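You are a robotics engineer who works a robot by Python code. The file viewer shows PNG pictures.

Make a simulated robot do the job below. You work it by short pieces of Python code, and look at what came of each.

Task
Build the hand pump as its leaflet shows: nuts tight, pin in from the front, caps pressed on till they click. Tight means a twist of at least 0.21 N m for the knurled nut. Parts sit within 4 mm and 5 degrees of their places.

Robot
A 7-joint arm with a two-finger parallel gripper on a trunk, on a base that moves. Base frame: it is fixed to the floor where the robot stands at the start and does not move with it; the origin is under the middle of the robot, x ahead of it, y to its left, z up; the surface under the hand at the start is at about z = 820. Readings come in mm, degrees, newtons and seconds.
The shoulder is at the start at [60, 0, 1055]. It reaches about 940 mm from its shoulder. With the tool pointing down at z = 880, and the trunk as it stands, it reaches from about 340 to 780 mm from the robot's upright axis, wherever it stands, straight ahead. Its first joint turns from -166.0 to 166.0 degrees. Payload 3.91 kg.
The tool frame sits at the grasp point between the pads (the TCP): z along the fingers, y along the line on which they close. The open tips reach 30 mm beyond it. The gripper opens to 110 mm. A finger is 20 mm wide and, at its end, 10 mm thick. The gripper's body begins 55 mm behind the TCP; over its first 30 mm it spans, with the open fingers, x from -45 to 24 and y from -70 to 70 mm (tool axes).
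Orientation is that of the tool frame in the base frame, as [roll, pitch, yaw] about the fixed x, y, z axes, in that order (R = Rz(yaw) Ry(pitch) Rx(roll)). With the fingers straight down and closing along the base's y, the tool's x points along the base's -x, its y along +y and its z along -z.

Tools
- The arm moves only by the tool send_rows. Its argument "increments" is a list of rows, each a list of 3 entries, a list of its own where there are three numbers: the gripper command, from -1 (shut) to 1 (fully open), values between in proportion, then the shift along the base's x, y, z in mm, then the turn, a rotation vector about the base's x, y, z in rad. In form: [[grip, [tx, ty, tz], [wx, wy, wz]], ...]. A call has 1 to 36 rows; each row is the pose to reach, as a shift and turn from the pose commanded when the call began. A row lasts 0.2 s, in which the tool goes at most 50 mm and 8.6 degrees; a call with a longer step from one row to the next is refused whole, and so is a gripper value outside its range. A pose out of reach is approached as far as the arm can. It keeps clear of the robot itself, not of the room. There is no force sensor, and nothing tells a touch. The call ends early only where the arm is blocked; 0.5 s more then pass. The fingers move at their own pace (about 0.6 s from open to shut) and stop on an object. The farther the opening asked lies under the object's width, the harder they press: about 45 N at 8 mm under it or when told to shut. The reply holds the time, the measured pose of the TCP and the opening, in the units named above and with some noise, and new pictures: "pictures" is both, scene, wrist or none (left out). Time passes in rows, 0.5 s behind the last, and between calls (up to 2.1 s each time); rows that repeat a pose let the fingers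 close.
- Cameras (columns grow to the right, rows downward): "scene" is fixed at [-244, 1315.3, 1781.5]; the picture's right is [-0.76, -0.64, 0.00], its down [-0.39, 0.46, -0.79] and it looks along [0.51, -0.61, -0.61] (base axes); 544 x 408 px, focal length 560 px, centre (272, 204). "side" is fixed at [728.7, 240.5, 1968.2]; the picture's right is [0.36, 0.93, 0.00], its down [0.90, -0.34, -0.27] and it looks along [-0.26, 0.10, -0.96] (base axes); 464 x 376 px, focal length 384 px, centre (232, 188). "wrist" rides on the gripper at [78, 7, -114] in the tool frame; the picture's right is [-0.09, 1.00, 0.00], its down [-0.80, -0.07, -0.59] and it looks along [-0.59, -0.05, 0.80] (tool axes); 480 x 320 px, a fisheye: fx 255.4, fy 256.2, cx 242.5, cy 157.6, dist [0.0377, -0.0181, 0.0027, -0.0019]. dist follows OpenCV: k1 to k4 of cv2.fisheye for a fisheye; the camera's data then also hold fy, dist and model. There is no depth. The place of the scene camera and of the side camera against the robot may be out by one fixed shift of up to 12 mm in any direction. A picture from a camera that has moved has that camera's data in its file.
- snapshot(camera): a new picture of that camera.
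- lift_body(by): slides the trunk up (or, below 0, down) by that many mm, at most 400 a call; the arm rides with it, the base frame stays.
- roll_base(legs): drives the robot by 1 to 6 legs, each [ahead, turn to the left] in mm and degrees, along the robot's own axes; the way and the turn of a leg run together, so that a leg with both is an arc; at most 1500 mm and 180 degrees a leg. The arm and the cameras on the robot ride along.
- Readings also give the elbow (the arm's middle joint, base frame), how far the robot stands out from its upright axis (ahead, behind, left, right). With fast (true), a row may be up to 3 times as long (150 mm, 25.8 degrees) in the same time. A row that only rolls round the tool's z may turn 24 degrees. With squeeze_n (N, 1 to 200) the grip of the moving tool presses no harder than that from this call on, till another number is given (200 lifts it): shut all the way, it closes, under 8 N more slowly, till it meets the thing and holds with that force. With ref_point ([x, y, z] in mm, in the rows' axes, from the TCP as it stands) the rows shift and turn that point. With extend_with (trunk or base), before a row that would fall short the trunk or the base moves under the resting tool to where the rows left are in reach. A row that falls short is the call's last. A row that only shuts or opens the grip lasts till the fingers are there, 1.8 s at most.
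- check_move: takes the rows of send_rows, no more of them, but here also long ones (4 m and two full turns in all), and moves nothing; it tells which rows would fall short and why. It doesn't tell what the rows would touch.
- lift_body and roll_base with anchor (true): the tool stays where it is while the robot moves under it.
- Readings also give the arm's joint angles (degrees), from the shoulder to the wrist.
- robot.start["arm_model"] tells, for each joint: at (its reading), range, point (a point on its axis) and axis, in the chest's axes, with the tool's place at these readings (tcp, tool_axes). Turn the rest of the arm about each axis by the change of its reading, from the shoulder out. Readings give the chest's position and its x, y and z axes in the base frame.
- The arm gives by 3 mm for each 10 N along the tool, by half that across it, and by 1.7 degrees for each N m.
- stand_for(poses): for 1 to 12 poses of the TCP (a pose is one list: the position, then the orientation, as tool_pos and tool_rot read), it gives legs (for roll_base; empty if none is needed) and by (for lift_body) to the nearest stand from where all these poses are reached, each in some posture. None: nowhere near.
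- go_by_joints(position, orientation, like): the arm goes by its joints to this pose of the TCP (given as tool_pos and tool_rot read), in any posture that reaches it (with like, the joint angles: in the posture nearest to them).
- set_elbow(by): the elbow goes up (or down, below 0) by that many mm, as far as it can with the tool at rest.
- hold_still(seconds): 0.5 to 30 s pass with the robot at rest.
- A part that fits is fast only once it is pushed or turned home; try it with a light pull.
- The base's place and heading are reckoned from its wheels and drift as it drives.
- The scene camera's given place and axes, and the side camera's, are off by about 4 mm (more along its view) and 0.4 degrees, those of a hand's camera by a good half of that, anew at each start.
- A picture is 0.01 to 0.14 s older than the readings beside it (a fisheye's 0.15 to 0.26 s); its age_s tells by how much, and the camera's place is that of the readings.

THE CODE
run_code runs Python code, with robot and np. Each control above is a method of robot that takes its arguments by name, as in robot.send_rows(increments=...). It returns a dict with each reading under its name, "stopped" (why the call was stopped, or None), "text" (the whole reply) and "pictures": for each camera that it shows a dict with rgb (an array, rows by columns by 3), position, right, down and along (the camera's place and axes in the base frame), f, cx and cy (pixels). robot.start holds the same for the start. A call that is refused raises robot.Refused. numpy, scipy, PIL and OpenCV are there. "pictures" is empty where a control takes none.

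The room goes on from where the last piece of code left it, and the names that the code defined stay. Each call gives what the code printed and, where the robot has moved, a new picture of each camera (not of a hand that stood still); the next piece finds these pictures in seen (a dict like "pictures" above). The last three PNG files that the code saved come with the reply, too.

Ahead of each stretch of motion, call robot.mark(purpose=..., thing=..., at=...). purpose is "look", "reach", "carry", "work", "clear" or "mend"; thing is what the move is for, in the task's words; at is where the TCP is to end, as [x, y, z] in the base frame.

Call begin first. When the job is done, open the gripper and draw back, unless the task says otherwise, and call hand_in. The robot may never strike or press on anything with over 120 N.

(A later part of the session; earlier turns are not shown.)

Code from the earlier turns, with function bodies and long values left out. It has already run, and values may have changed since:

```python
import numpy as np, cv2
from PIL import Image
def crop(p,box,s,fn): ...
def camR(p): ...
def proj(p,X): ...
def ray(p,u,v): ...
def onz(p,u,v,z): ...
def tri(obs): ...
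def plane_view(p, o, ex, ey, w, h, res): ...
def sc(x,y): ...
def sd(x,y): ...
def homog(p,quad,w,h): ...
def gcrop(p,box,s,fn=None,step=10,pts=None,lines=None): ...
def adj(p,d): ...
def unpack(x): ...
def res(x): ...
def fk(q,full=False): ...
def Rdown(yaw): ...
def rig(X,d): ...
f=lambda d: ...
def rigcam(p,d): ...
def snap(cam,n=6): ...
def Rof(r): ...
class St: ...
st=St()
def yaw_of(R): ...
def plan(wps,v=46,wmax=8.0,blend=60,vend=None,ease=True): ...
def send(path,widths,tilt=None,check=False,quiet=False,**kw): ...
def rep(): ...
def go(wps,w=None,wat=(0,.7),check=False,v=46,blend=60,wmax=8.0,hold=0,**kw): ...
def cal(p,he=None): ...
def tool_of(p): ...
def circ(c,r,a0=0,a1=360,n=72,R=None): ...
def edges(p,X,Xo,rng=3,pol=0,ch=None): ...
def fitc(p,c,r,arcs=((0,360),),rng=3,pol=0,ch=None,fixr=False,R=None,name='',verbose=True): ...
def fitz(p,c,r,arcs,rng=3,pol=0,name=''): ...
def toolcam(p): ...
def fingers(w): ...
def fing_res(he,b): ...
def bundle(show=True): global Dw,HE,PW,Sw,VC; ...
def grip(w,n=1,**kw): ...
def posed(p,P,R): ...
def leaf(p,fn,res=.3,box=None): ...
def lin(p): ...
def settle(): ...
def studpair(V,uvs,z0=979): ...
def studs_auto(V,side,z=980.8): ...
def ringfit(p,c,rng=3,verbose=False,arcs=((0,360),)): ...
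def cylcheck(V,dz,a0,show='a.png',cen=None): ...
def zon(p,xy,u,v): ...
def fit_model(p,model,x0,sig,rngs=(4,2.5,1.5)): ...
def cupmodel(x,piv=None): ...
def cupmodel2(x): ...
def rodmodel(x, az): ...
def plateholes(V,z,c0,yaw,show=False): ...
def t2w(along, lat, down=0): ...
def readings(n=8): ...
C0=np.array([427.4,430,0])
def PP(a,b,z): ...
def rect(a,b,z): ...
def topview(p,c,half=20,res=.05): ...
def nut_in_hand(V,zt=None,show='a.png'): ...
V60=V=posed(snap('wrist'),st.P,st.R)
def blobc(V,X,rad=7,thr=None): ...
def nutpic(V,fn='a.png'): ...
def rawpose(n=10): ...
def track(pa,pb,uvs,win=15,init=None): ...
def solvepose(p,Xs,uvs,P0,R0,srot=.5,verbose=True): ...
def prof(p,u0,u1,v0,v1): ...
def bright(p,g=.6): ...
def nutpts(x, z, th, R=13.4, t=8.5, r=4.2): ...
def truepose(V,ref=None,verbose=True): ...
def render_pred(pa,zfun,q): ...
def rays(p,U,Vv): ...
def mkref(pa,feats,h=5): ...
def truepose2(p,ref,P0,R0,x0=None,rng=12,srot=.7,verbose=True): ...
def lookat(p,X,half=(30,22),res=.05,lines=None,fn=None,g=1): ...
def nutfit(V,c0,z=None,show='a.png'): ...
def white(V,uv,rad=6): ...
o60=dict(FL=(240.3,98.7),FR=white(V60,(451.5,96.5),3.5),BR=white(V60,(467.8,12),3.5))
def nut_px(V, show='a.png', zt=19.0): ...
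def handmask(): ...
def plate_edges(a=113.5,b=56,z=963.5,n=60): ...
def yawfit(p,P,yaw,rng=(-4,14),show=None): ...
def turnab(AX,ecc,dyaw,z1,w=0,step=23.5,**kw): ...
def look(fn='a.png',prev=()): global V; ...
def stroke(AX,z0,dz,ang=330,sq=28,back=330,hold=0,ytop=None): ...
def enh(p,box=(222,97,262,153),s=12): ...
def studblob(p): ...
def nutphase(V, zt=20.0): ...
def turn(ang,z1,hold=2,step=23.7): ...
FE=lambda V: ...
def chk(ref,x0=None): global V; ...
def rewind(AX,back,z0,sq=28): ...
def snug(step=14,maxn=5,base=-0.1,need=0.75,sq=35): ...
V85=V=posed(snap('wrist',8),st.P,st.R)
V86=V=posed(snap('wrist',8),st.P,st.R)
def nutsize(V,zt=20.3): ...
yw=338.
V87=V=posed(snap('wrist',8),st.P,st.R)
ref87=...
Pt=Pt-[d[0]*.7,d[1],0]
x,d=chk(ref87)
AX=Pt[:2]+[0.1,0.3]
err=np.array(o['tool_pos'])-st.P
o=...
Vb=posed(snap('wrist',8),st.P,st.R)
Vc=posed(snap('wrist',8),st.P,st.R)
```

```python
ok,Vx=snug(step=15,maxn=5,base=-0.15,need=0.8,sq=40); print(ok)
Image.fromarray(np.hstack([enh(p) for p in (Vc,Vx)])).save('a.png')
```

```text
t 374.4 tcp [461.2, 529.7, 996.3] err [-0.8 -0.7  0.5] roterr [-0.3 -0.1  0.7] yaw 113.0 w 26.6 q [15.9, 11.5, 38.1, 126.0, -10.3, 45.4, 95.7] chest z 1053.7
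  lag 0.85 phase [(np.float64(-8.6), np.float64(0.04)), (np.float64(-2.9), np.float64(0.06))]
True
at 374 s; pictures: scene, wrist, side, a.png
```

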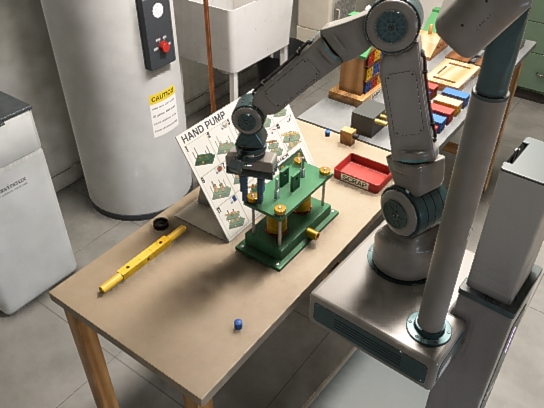

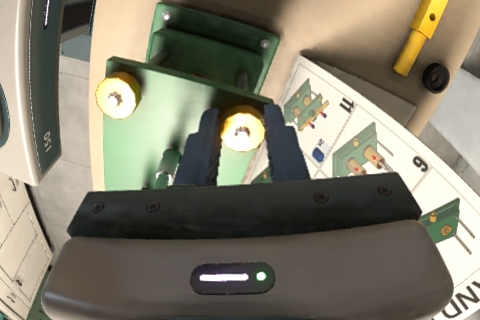

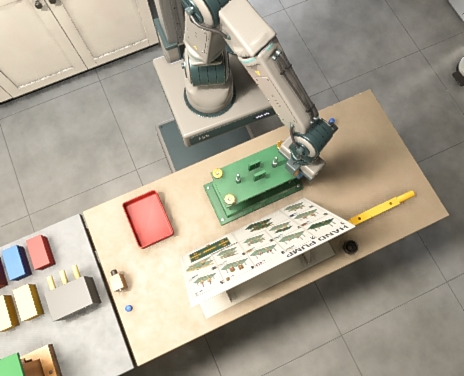

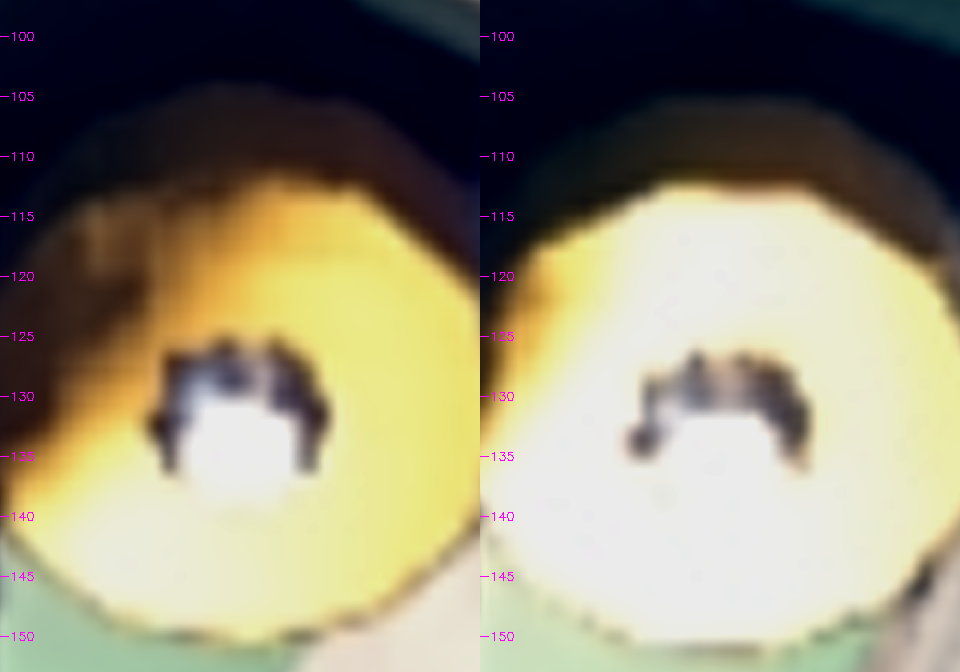

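```python
ok,Vx=snug(step=6,maxn=1,base=-0.15,sq=40)
robot.mark(purpose='clear',thing='nut',at=[*AX,1050])
grip(40,n=1)
# lever from the pictures taken at the last nut
for p in (V85,V86):
    for c in ([639.3,686,838.5],[632.5,796,838.5]):
        uv=proj(p,np.array(c)); 
        if 8<uv[1]<180: fitc(p,c,4.8,rng=6,name='lever hole')
# lug holes
e=np.array([np.cos(np.radians(93.3)),np.sin(np.radians(93.3)),0]); nrm=np.array([e[1],-e[0],0])
def lugview(p,b,res=.06):
    return plane_view(p,PP(25,b,1020),-e,np.array([0,0,-1.]),50,65,res)
ims=[lugview(V87,20),lugview(V87,-13),lugview(V60,-13)]
for im in ims:
    for z in range(960,1020,10): cv2.putText(im,str(z),(12,int((1020-z)/.06)+4),0,.5,(255,0,255),1); cv2.line(im,(0,int((1020-z)/.06)),(10,int((1020-z)/.06)),(255,0,255))
    for a in range(-20,25,10): cv2.putText(im,str(a),(int((25-a)/.06)-8,24),0,.5,(255,0,255),1); cv2.line(im,(int((25-a)/.06),0),(int((25-a)/.06),10),(255,0,255))
Image.fromarray(np.hstack(ims)).resize((1500,650)).save('a.png')
```

```text
t 375.2 tcp [461.4, 529.7, 996.3] err [-0.6 -0.7  0.5] roterr [-0.2 -0.2  0.7] yaw 107.0 w 26.8 q [15.1, 11.3, 37.0, 126.1, -9.7, 45.2, 101.1] chest z 1053.8
  lag 0.85 phase [(np.float64(12.4), np.float64(0.1)), (np.float64(12.1), np.float64(2.53))]
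t 375.9 tcp [461.1, 528.1, 996.1] err [-0.9 -2.3  0.3] roterr [-0.2 -0.1 -0.6] yaw 107.0 w 39.7 q [15.0, 11.2, 36.8, 126.2, -9.6, 45.2, 102.0] chest z 1053.8
lever hole c [641.18 686.75 838.5 ] r 4.84 n 73 med 0.06
lever hole c [633.34 793.81 838.5 ] r 4.82 n 73 med 0.07
at 376 s; pictures: scene, wrist, side, a.png
```

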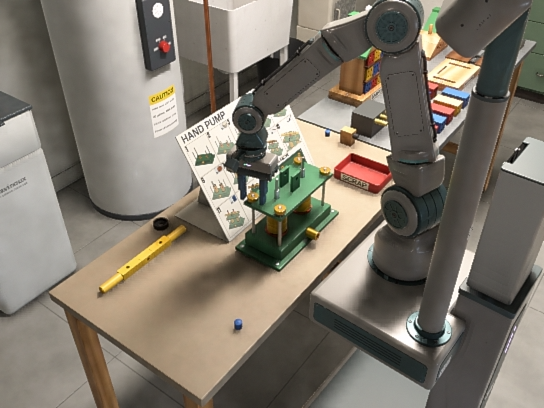

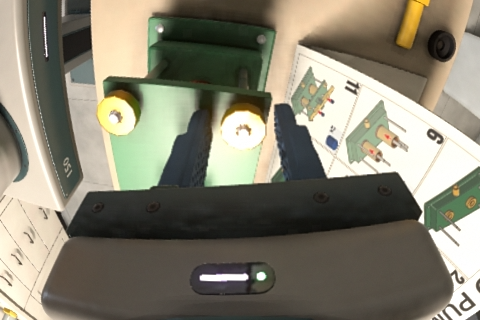

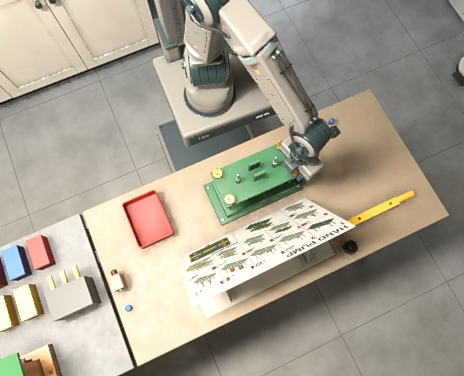

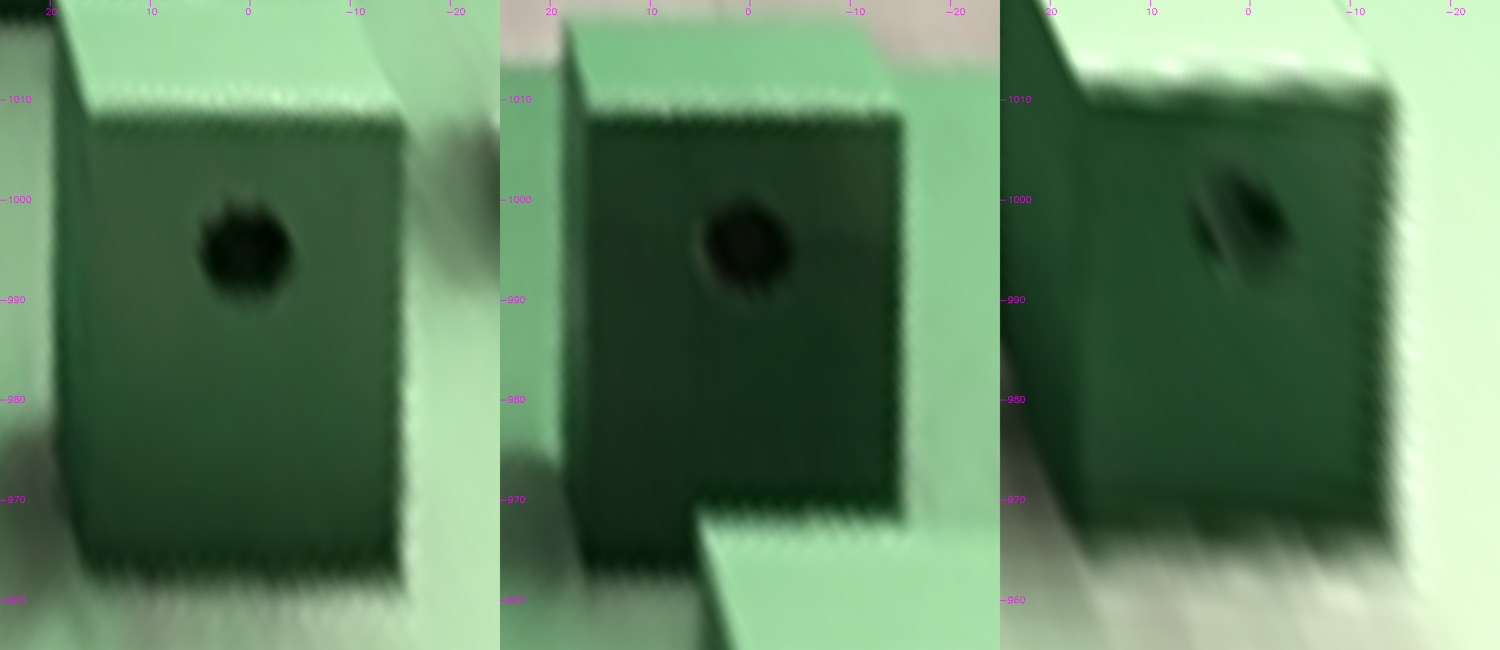

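```python
S=snap('scene',12)
lookat(S,np.array([636,740,830.]),half=(130,90),res=.25,fn='b.png',g=.9)
G=np.array([634.5,769.3])
robot.mark(purpose='reach',thing='lever',at=[*G,853])
wps=[((464,536,1055),105),((520,720,1030),100),((*G,950),94),((*G,895),93.8)]
o=go(wps,w=44,hold=3,blend=[35,80,45])
V88=V=posed(snap('wrist',8),st.P,st.R)
gcrop(V,(140,0,340,200),5,'a.png',step=20,pts=[[632.8,795,838.5],[639.8,685.3,838.5]])
```

```text
t 379.0 tcp [633.7, 767.3, 897.5] err [-0.8 -2.   2.5] roterr [-0.2 -0.1  0. ] yaw 93.8 w 44.0 q [-18.8, 54.5, 27.9, 71.8, -26.5, 59.9, 136.6] chest z 1054.3
at 379 s; pictures: scene, wrist, side, b.png, a.png
```

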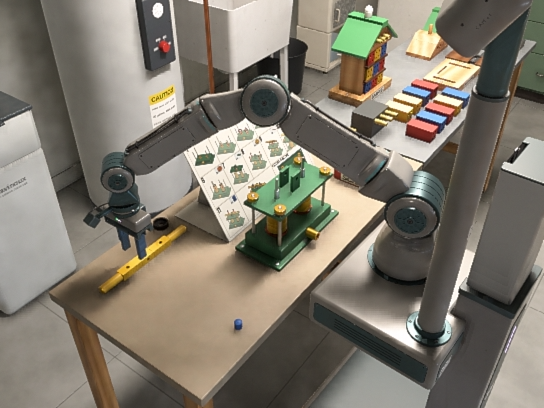

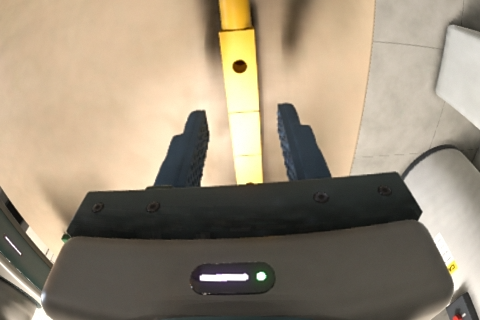

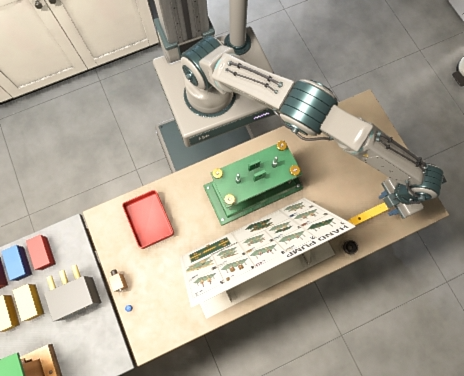

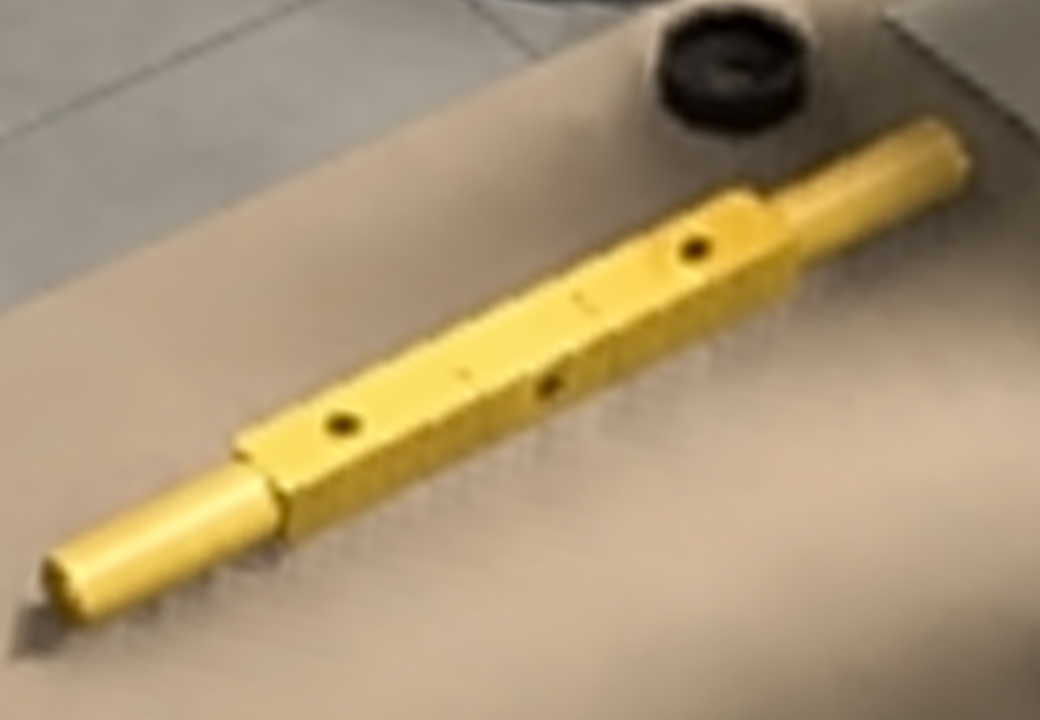

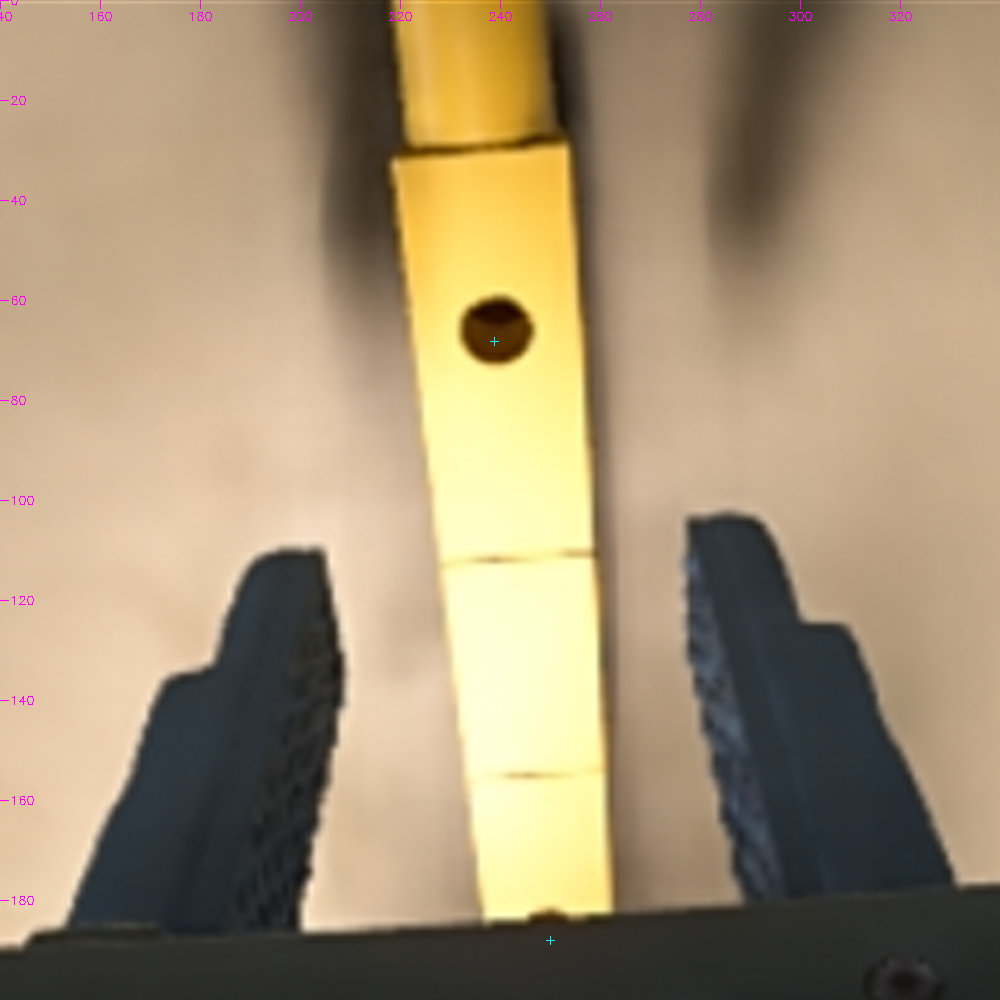

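```python
h,r=fitc(V,[633,796.5,838.5],4.8,rng=4,name='hole')
for z in (836.5,838.5):
    a=onz(V,218.3,31.2,z); b=onz(V,253.6,28.3,z); c_=onz(V,236.7,183,z); d_=onz(V,262.2,181,z); far=onz(V,249.8,181.8,z); hh=onz(V,*proj(V,h),z)
    print(z,'w',np.linalg.norm(a-b).round(2),np.linalg.norm(c_-d_).round(2),'yaw',np.degrees(np.arctan2(*(((a+b)-(c_+d_))[1::-1]))).round(2),'hole-far edge',np.linalg.norm(hh-far).round(2),hh.round(2),onz(V,243.5,111.5,z).round(1),onz(V,247.2,154.5,z).round(1))
ylv=93.7
el=np.array([np.cos(np.radians(ylv)),np.sin(np.radians(ylv)),0])
G=(h-26*el)[:2]; print(G)
go([((*G,852.5),ylv)],w=36,wat=(0,1),v=18,hold=2)
V89=V=posed(snap('wrist',8),st.P,st.R)
h,r=fitc(V,h,4.8,rng=4,name='hole'); print(st.R.T@(h-st.P))
gcrop(V,(140,0,340,200),5,'a.png',step=20,lines=[[t2w(50,s,14),t2w(-60,s,14)] for s in(-12,12)])
```

```text
hole c [633.15 796.46 838.5 ] r 4.79 n 73 med 0.07
836.5 w 22.93 23.16 yaw 93.42 hole-far edge 105.06 [633.1  795.87 836.5 ] [635.4 761.  836.5] [637.7 721.4 836.5]
838.5 w 22.66 22.89 yaw 93.42 hole-far edge 103.83 [633.15 796.46 838.5 ] [635.4 762.  838.5] [637.7 722.9 838.5]
[634.82 770.51]
t 380.3 tcp [633.3, 769.0, 852.2] err [-1.5 -1.5 -0.3] roterr [-0.3 -0.1 -0.4] yaw 93.7 w 35.7 q [-19.1, 58.4, 27.4, 72.0, -28.5, 56.3, 138.3] chest z 1054.2
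hole c [632.54 797.31 838.5 ] r 4.89 n 73 med 0.06
[26.89 -0.55 14.  ]
at 380 s; pictures: scene, wrist, side, a.png
```

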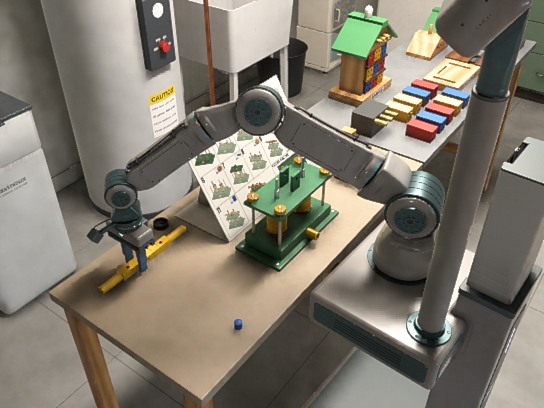

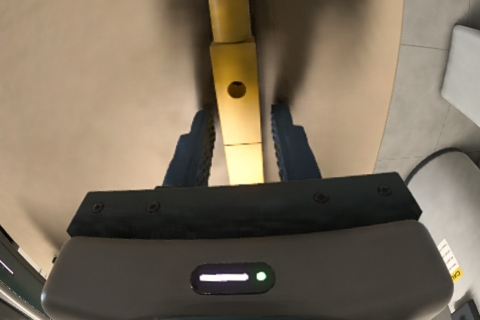

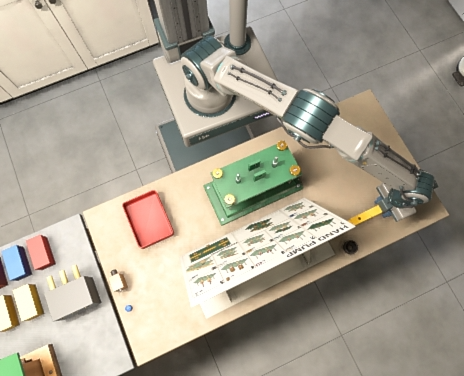

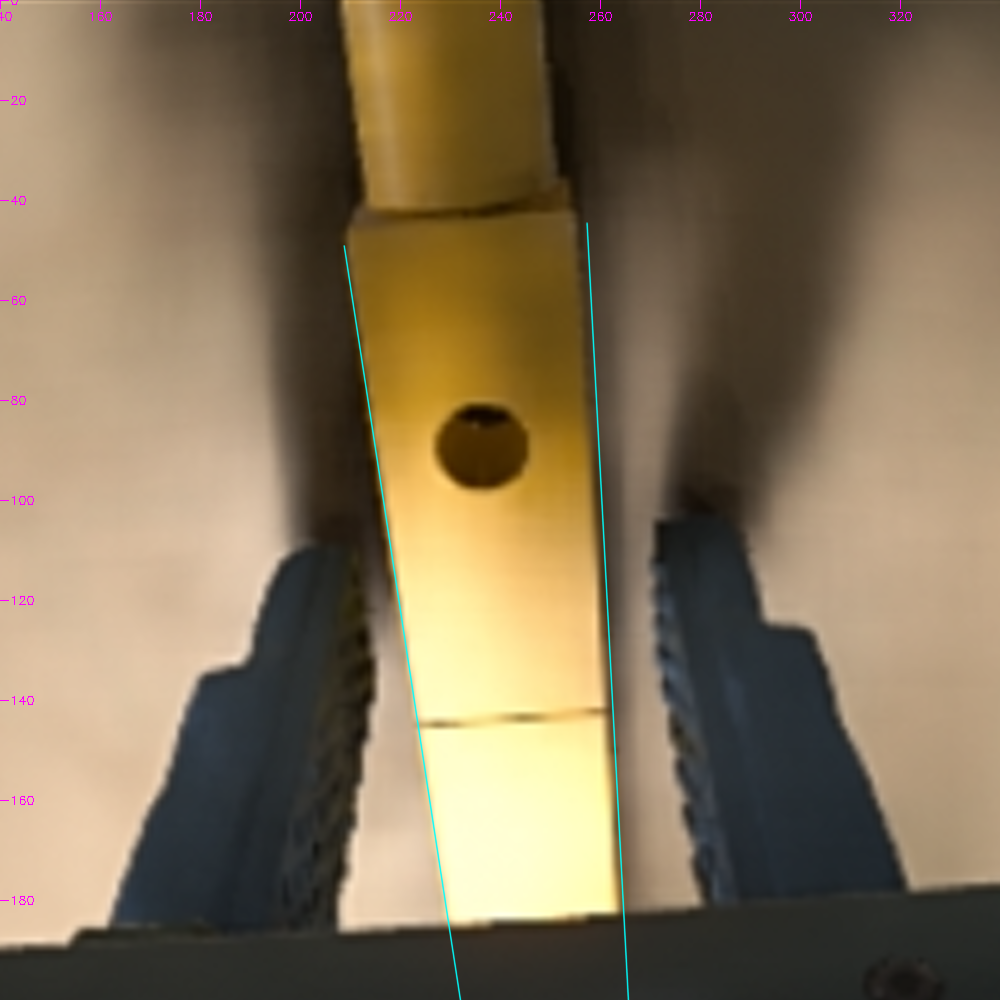

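```python
Pn=t2w(1.5,-0.55,0)
send(np.array([[*Pn[:2],852.5,93.6]]*2),[31,0],squeeze_n=60)
V90=posed(snap('wrist',8),st.P,st.R)
def leverpose(V,show=None):
    h,r=fitc(V,t2w(25.4,0,14),4.8,rng=5,verbose=False); t=st.R.T@(h-st.P)
    g=cv2.cvtColor(V['rgb'],cv2.COLOR_RGB2GRAY).astype(float)
    seam=g[135:156,235:252].mean(1); k=seam.argmin(); sv=135+k+.5*(seam[k-1]-seam[k+1])/(seam[k-1]-2*seam[k]+seam[k+1])
    print('hole in tool',t.round(2),'r',round(r,2),'px',proj(V,h).round(2),'seam v',round(sv,2))
    return t
leverpose(V90)
robot.mark(purpose='carry',thing='lever',at=[425.7,459.6,1019])
o=go([((632,772,900),93.6),((615,770,935),93.6)],v=22,hold=2)
V91=V=posed(snap('wrist',8),st.P,st.R); leverpose(V)
Image.fromarray(np.hstack([gcrop(p,(190,0,290,200),5,None,step=20) for p in (V90,V91)])).save('a.png')
```

```text
t 381.2 tcp [632.9, 769.7, 852.2] err [-1.3 -2.3 -0.3] roterr [-0.3 -0.1 -0.3] yaw 93.6 w 22.7 q [-19.3, 58.4, 27.4, 72.0, -28.5, 56.3, 138.5] chest z 1054.2
hole in tool [26.18 -0.13 14.  ] r 4.91 px [237.26  90.68] seam v 144.85
t 383.0 tcp [613.4, 768.5, 934.9] err [-1.6 -1.5 -0.1] roterr [-0.2 -0.1 -0.3] yaw 93.6 w 22.7 q [-17.7, 49.8, 30.4, 75.3, -26.2, 61.8, 138.7] chest z 1053.8
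hole in tool [26.22 -0.06 14.  ] r 4.9 px [237.38  90.59] seam v 144.84
at 383 s; pictures: scene, wrist, side, a.png
```

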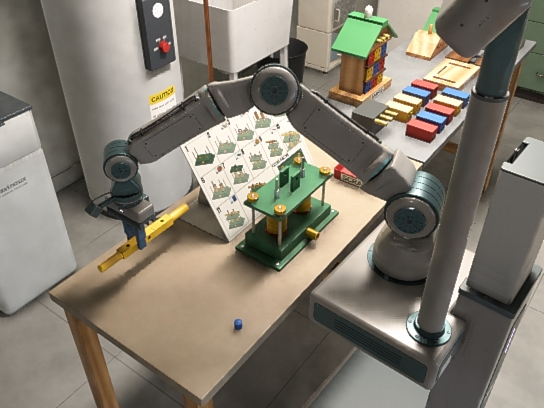

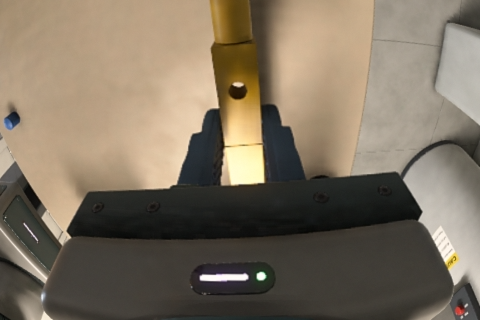

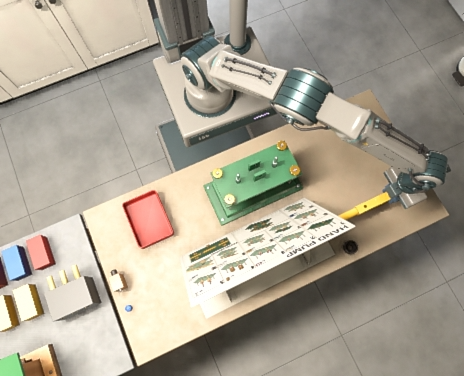

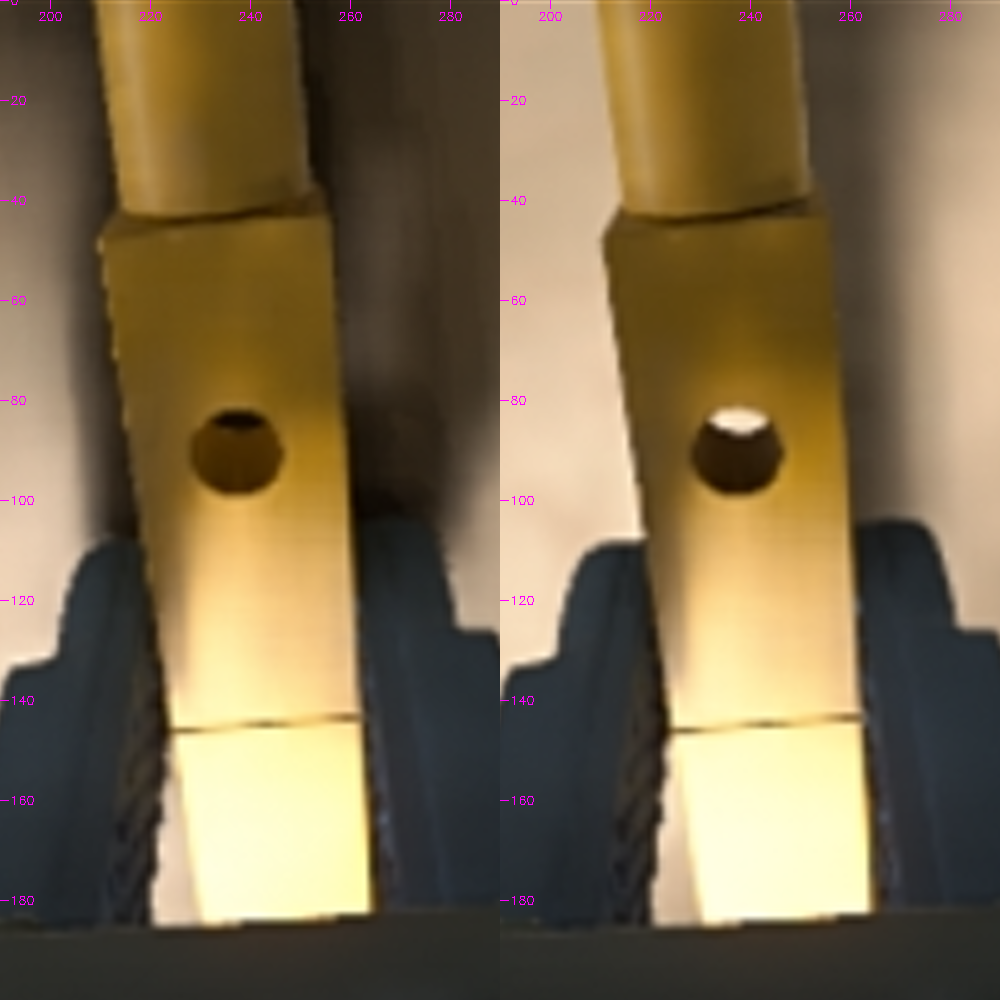

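```python
wps=[((480,735,1075),93.5),((452,470,1078),93.3),((450,462,1070),93.3)]
o=go(wps,hold=3,blend=[90,8],v=42)
V92=V=posed(snap('wrist',8),st.P,st.R); leverpose(V)
gcrop(V,(100,0,340,200),5,'a.png',step=20,pts=[PP(55,0,1020.5),PP(-55,0,1020.5),PP(98,-40,981),PP(98,40,981),PP(-98,-40,981)],lines=[[PP(a,b,1009.7) for a,b in((16,-13),(16,-20),(-16,-20),(-16,-13),(16,-13))],rect(113.5,56,962.6)])
```

```text
t 386.5 tcp [449.7, 461.2, 1069.8] err [-0.3 -0.8 -0.2] roterr [-0.2 -0.  -0. ] yaw 93.3 w 22.7 q [16.8, -1.3, 24.9, 124.5, 0.5, 56.6, 95.0] chest z 1054.2
hole in tool [26.22 -0.04 14.  ] r 4.88 px [237.42  90.6 ] seam v 144.85
at 387 s; pictures: scene, wrist, side, a.png
```

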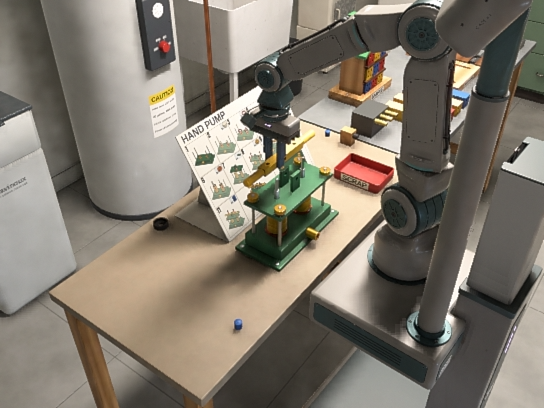

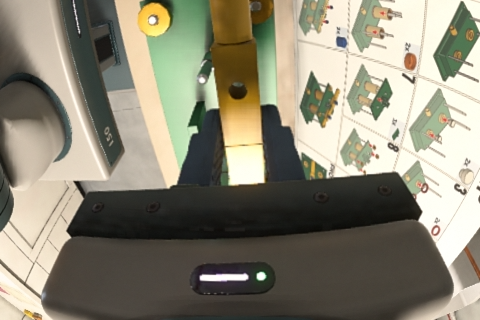

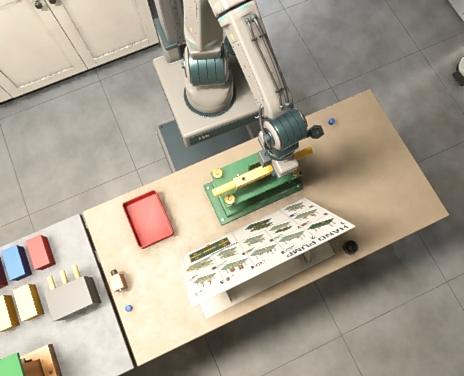

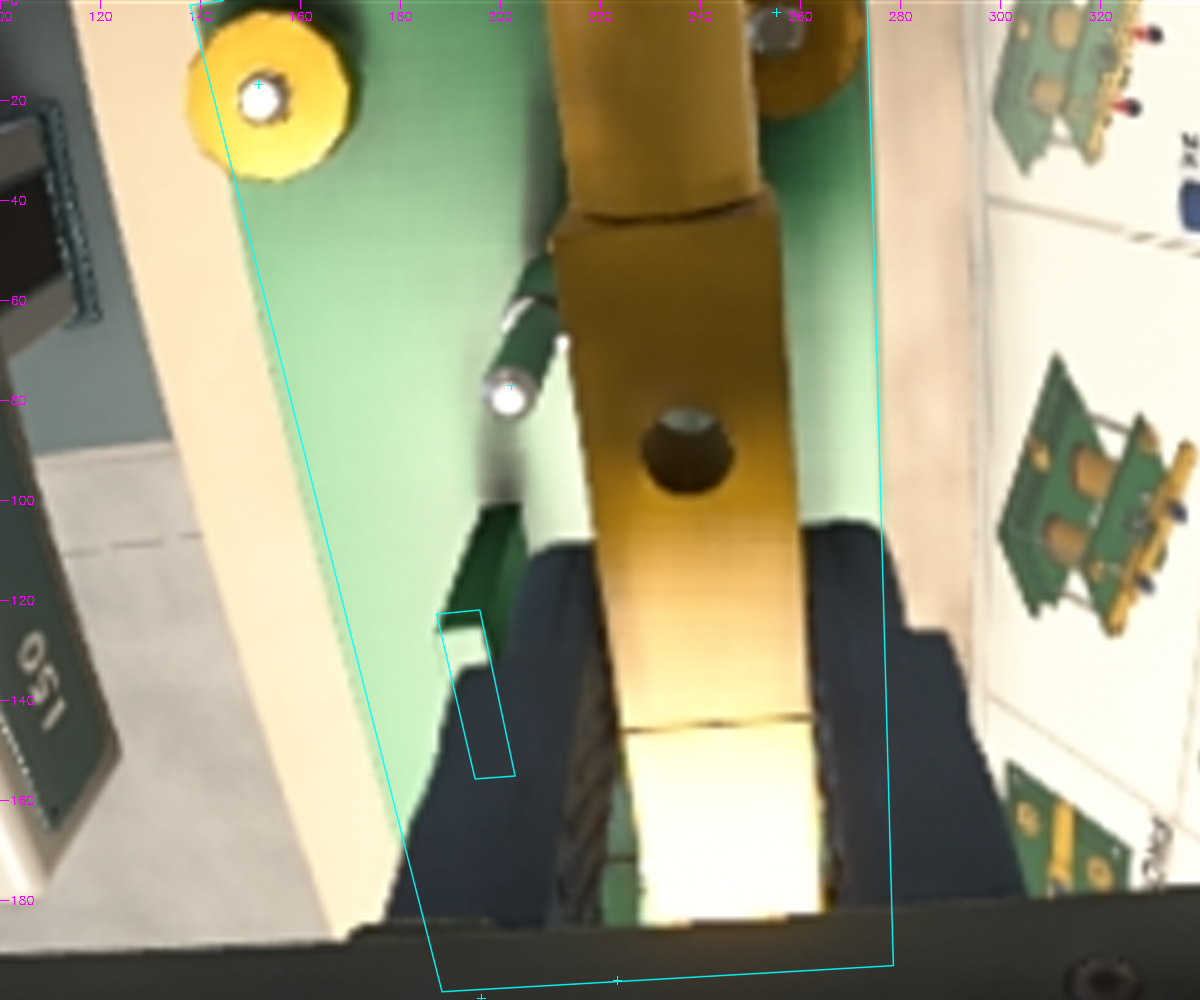

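```python
uF=white(V,(152,20.2),5); uT=white(V,(201.7,79.7),4.5); print(uF,uT)
cB=fitc(V,onz(V,255,6,981),3.05,fixr=True,rng=2)[0]
for z in (980,981,982):
    a=onz(V,*uF,z); b=onz(V,*proj(V,cB),z); d=b-a; print(z,a.round(2),b.round(2),np.linalg.norm(d).round(2),np.degrees(np.arctan2(d[1],d[0])).round(2),'mid',((a+b)/2).round(2),'-> L axis',((a+b)/2-43*e).round(2))
print('tip',onz(V,*uT,1020.5).round(2))
print('lug',onz(V,187.3,126,1009.7).round(2),onz(V,196.3,125,1009.7).round(2),'model',PP(16,-20,0).round(2),PP(16,-13,0).round(2))
# tips against their holes, from earlier views
def rel(p,tip,name):
    out=[]
    X=onz(p,*white(p,tip,4.5),1020.5); print(name,X.round(2),((X-C0)@e).round(2),((X-C0)@nrm).round(2))
rel(V60,(309.5,58.3),'V60 L'); rel(V60,(458,66.5),'V60 R'); print('   V60 studs',[(((X-C0)@e).round(1),((X-C0)@nrm).round(1)) for X in (onz(V60,*o60[k],980.8) for k in('FL','FR','BR'))])
rel(V87,(324,139),'V87 L'); rel(V87,(454.5,77),'V87 R'); print('   V87 studs',[(((X-C0)@e).round(1),((X-C0)@nrm).round(1)) for X in (onz(V87,241.4,97.3,980.8),onz(V87,462.8,81.5,980.8))])
D=snap('side',10); S=snap('scene',10)
Image.fromarray(np.hstack([lookat(S,PP(0,0,1010),half=(140,110),res=.4),lookat(D,PP(0,0,1010),half=(140,110),res=.4)])).save('a.png')
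```

```text
[151.92  19.82] [201.51  79.92]
 c [462.81 527.55 981.  ] r 3.05 n 61 med 0.43
980 [381.45 523.   980.  ] [462.85 527.49 980.  ] 81.53 3.16 mid [422.15 525.24 980.  ] -> L axis [424.63 482.32 980.  ]
981 [381.8  523.07 981.  ] [462.81 527.55 981.  ] 81.13 3.16 mid [422.3  525.31 981.  ] -> L axis [424.78 482.38 981.  ]
982 [382.15 523.15 982.  ] [462.76 527.6  982.  ] 80.73 3.16 mid [422.45 525.38 982.  ] -> L axis [424.93 482.45 982.  ]
tip [ 423.59  482.83 1020.5 ]
lug [ 406.15  441.89 1009.7 ] [ 413.5   442.46 1009.7 ] model [406.51 444.82   0.  ] [413.5  445.23   0.  ]
V60 L [ 423.54  486.36 1020.5 ] 56.49 -0.61
V60 R [ 430.31  374.67 1020.5 ] -55.41 -0.27
   V60 studs [(np.float64(98.9), np.float64(-40.6)), (np.float64(-97.5), np.float64(-40.2)), (np.float64(-97.5), np.float64(40.2))]
V87 L [ 425.09  485.4  1020.5 ] 55.45 0.89
V87 R [ 431.39  375.73 1020.5 ] -54.41 0.85
   V87 studs [(np.float64(98.2), np.float64(39.6)), (np.float64(-95.4), np.float64(-37.8))]
at 387 s; pictures: a.png
```

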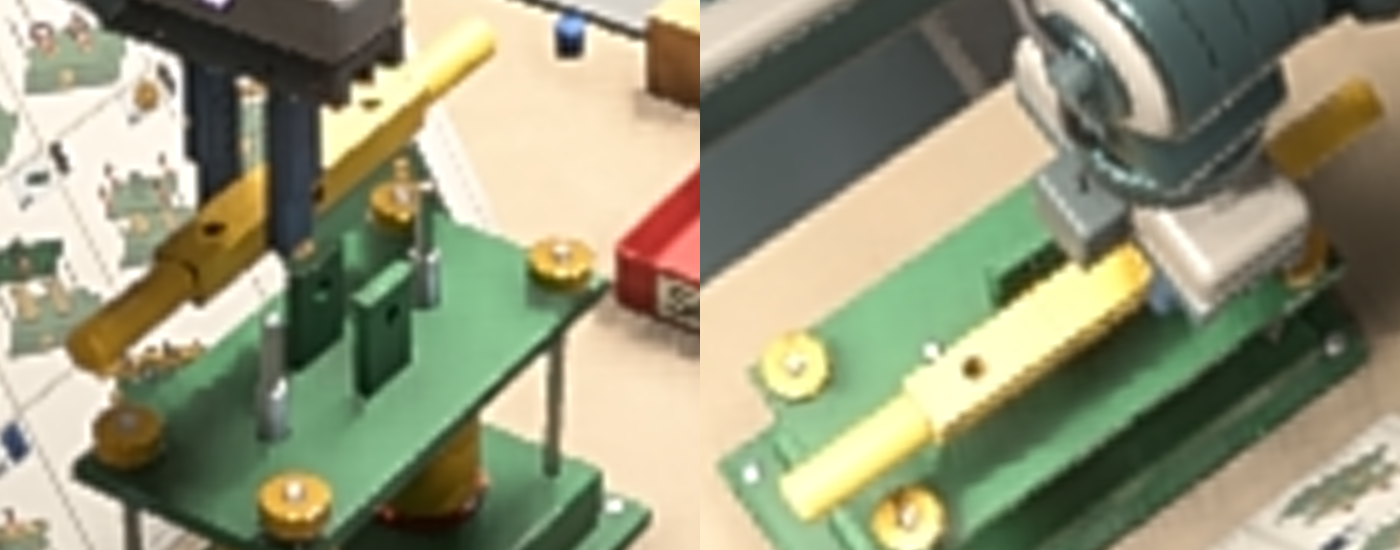

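```python
HLv=np.array([26.2,-0.05,14.]); TL=np.array([424.2,482.8,1021.5])
ref92=mkref(V92,[((152,20),981.5),((160,33),976),((139,22),976),((268,10),976),((108,85),700),((322,12),850),((333,101),850),((313,72),835),((297,40),822),((322,125),840),((320,160),840),((150,120),820.3)])
Pt=TL-Rdown(93.25)@HLv*[1,1,0]; print(Pt)
send(np.array([[440,460,1066,93.3],[429,457.3,1061,93.25],[*Pt[:2],1058,93.25],[*Pt[:2],1057,93.25],[*Pt[:2],1057,93.25],[*Pt[:2],1057,93.25]]),[0]*6)
V93=V=posed(snap('wrist',8),st.P,st.R); leverpose(V)
x=truepose2(V,ref92,st.P,st.R)
gcrop(V,(140,0,340,130),6,'a.png',step=20,pts=[TL,[381.9,523.1,981.5],[462.8,527.6,981.5]])
D=snap('side',10); S=snap('scene',10)
Image.fromarray(np.hstack([lookat(S,PP(0,0,1010),half=(100,80),res=.28),lookat(D,PP(0,0,1010),half=(100,80),res=.28)])).save('b.png')
```

```text
[ 425.74  456.64 1021.5 ]
t 387.8 tcp [423.4, 454.5, 1057.7] err [-2.3 -2.1  0.7] roterr [-0.3 -0.   0. ] yaw 93.2 w 22.7 q [17.0, -4.3, 24.1, 129.8, 2.0, 54.0, 93.1] chest z 1054.2
hole in tool [26.28 -0.02 14.  ] r 4.92 px [237.45  90.49] seam v 144.84
true-cmd [-0.73 -4.07  1.72] rot [0.25 0.54 0.62] true [ 425.01  452.57 1058.72] res [0.  0.1 2.2 0.2 1.2 1.5 1.7 1.3]
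at 388 s; pictures: scene, wrist, side, a.png, b.png
```

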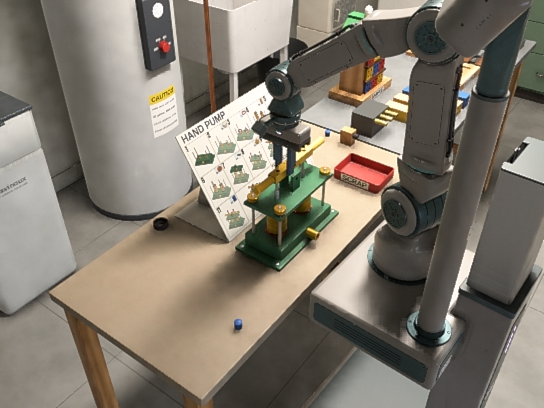

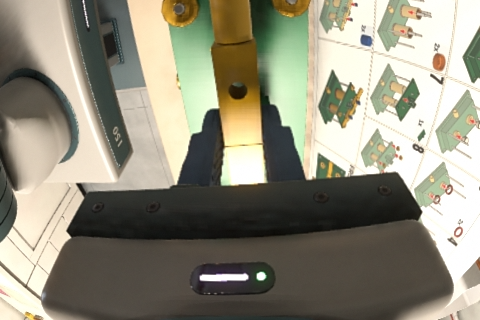

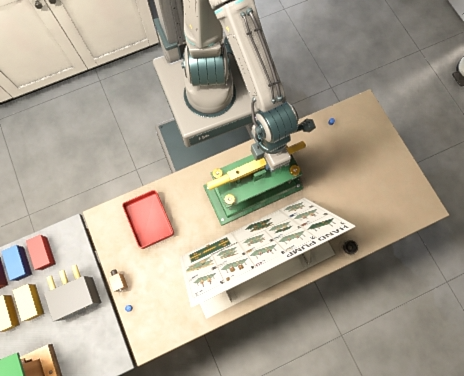

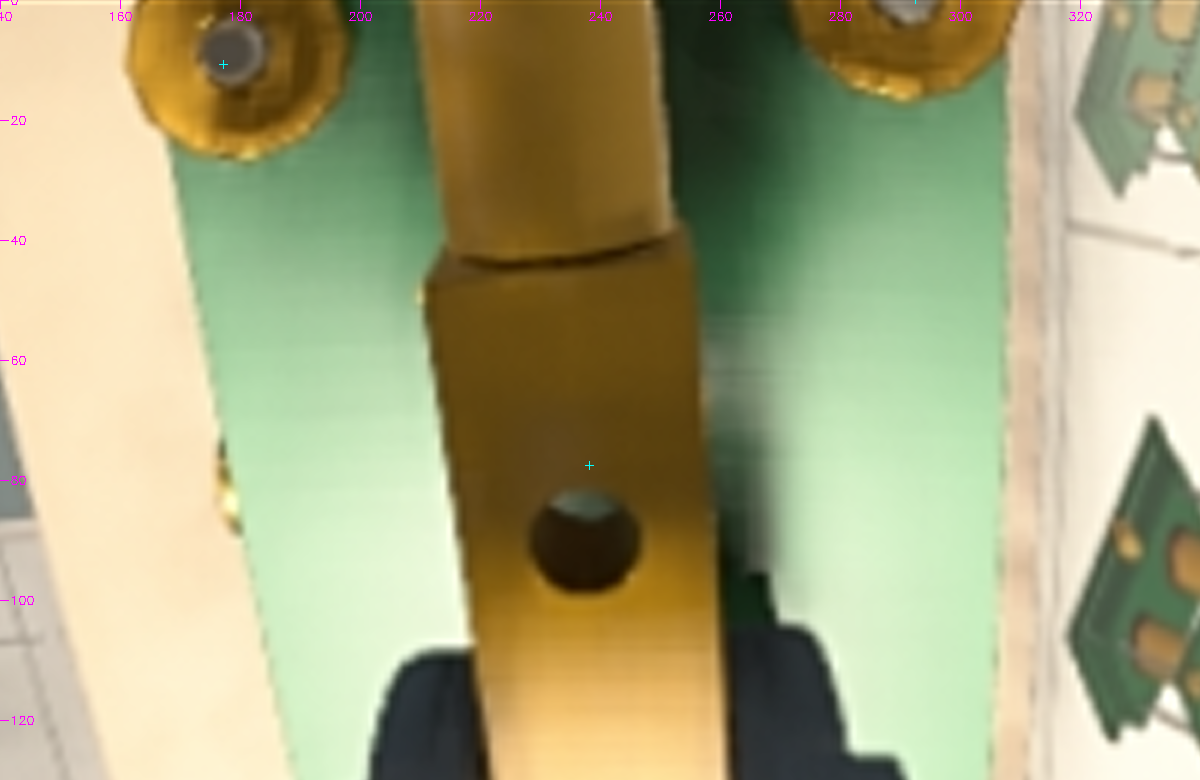

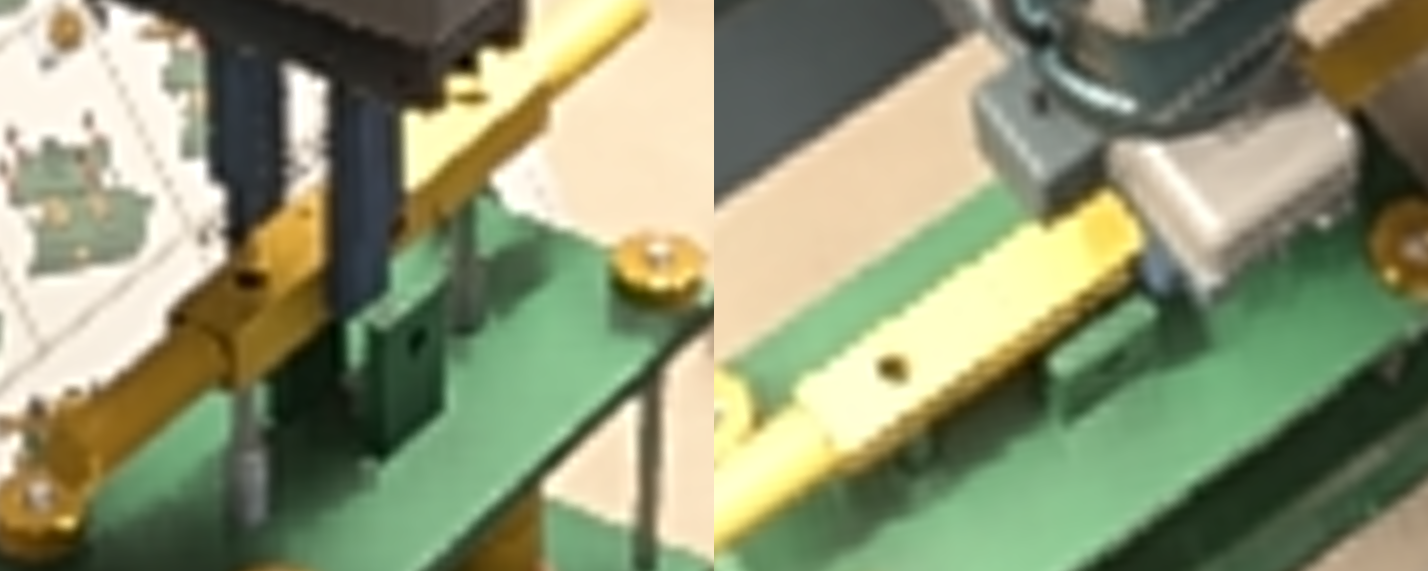

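```python
sF=fitc(V,onz(V,177.9,8.8,981.5),3.05,fixr=True,rng=2,name='FL stud')[0]
nF=fitc(V,[382.4,524.4,976.8],13.7,fixr=True,rng=4,arcs=((200,340),),name='FL nut')[0]
nB=fitc(V,[463,529,976.8],13.7,fixr=True,rng=4,arcs=((200,340),),name='BL nut')[0]
print(np.linalg.norm(nB-nF),np.degrees(np.arctan2(*(nB-nF)[1::-1])))
nF2=fitc(V92,[381.8,523,976.8],13.7,fixr=True,rng=4,arcs=((200,340),),name='FL nut V92')[0]
print('shift',(nF-nF2).round(2), (sF-onz(V92,*uF,981.5)).round(2))
print('yaw by edges',yawfit(V,st.P,st.yaw,rng=(-2,2)),yawfit(V92,np.array([450,464.5,1070]),93.3,rng=(-2,2)))
print('L axis',((nF+nB)/2-43*e).round(2),'hole',t2w(*HLv).round(2))
```

```text
FL stud c [382.3  525.37 981.5 ] r 3.05 n 44 med 0.41
FL nut c [382.19 524.4  976.8 ] r 13.7 n 28 med 0.19
BL nut c [462.71 528.63 976.8 ] r 13.7 n 28 med 0.12
80.63140939739365 3.0065372803488355
FL nut V92 c [381.  522.9 976.8] r 13.7 n 29 med 0.27
shift [1.18 1.5  0.  ] [0.32 2.26 0.  ]
yaw by edges (0.32, [(36, 0.0), (37, -1.75)]) (0.05, [(33, 0.5), (50, -0.75)])
L axis [424.92 483.59 976.8 ] hole [ 424.2  482.8 1043. ]
at 388 s; pictures: none, as the robot has not moved
```

```python
Pt=Pt+[0.4,0.85,0]
send(np.array([[*Pt[:2],z,93.1] for z in (1054.5,1052,1049.5,1047,1047)]),[0]*5)
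V94=V=posed(snap('wrist',8),st.P,st.R); leverpose(V)
gcrop(V,(190,40,290,160),7,'a.png',step=10)
D=snap('side',10); S=snap('scene',10)
Image.fromarray(np.hstack([lookat(S,PP(0,0,1010),half=(100,80),res=.28),lookat(D,PP(0,0,1010),half=(100,80),res=.28)])).save('b.png')
```

```text
t 389.0 tcp [423.2, 456.8, 1047.1] err [-2.9 -0.7  0.1] roterr [ 0.  -0.1 -0.3] yaw 93.1 w 22.7 q [16.8, -3.3, 24.3, 130.8, 1.6, 52.2, 94.1] chest z 1054.2
hole in tool [26.24 -0.01 14.  ] r 4.89 px [237.48  90.55] seam v 144.83
at 389 s; pictures: scene, wrist, side, a.png, b.png
```

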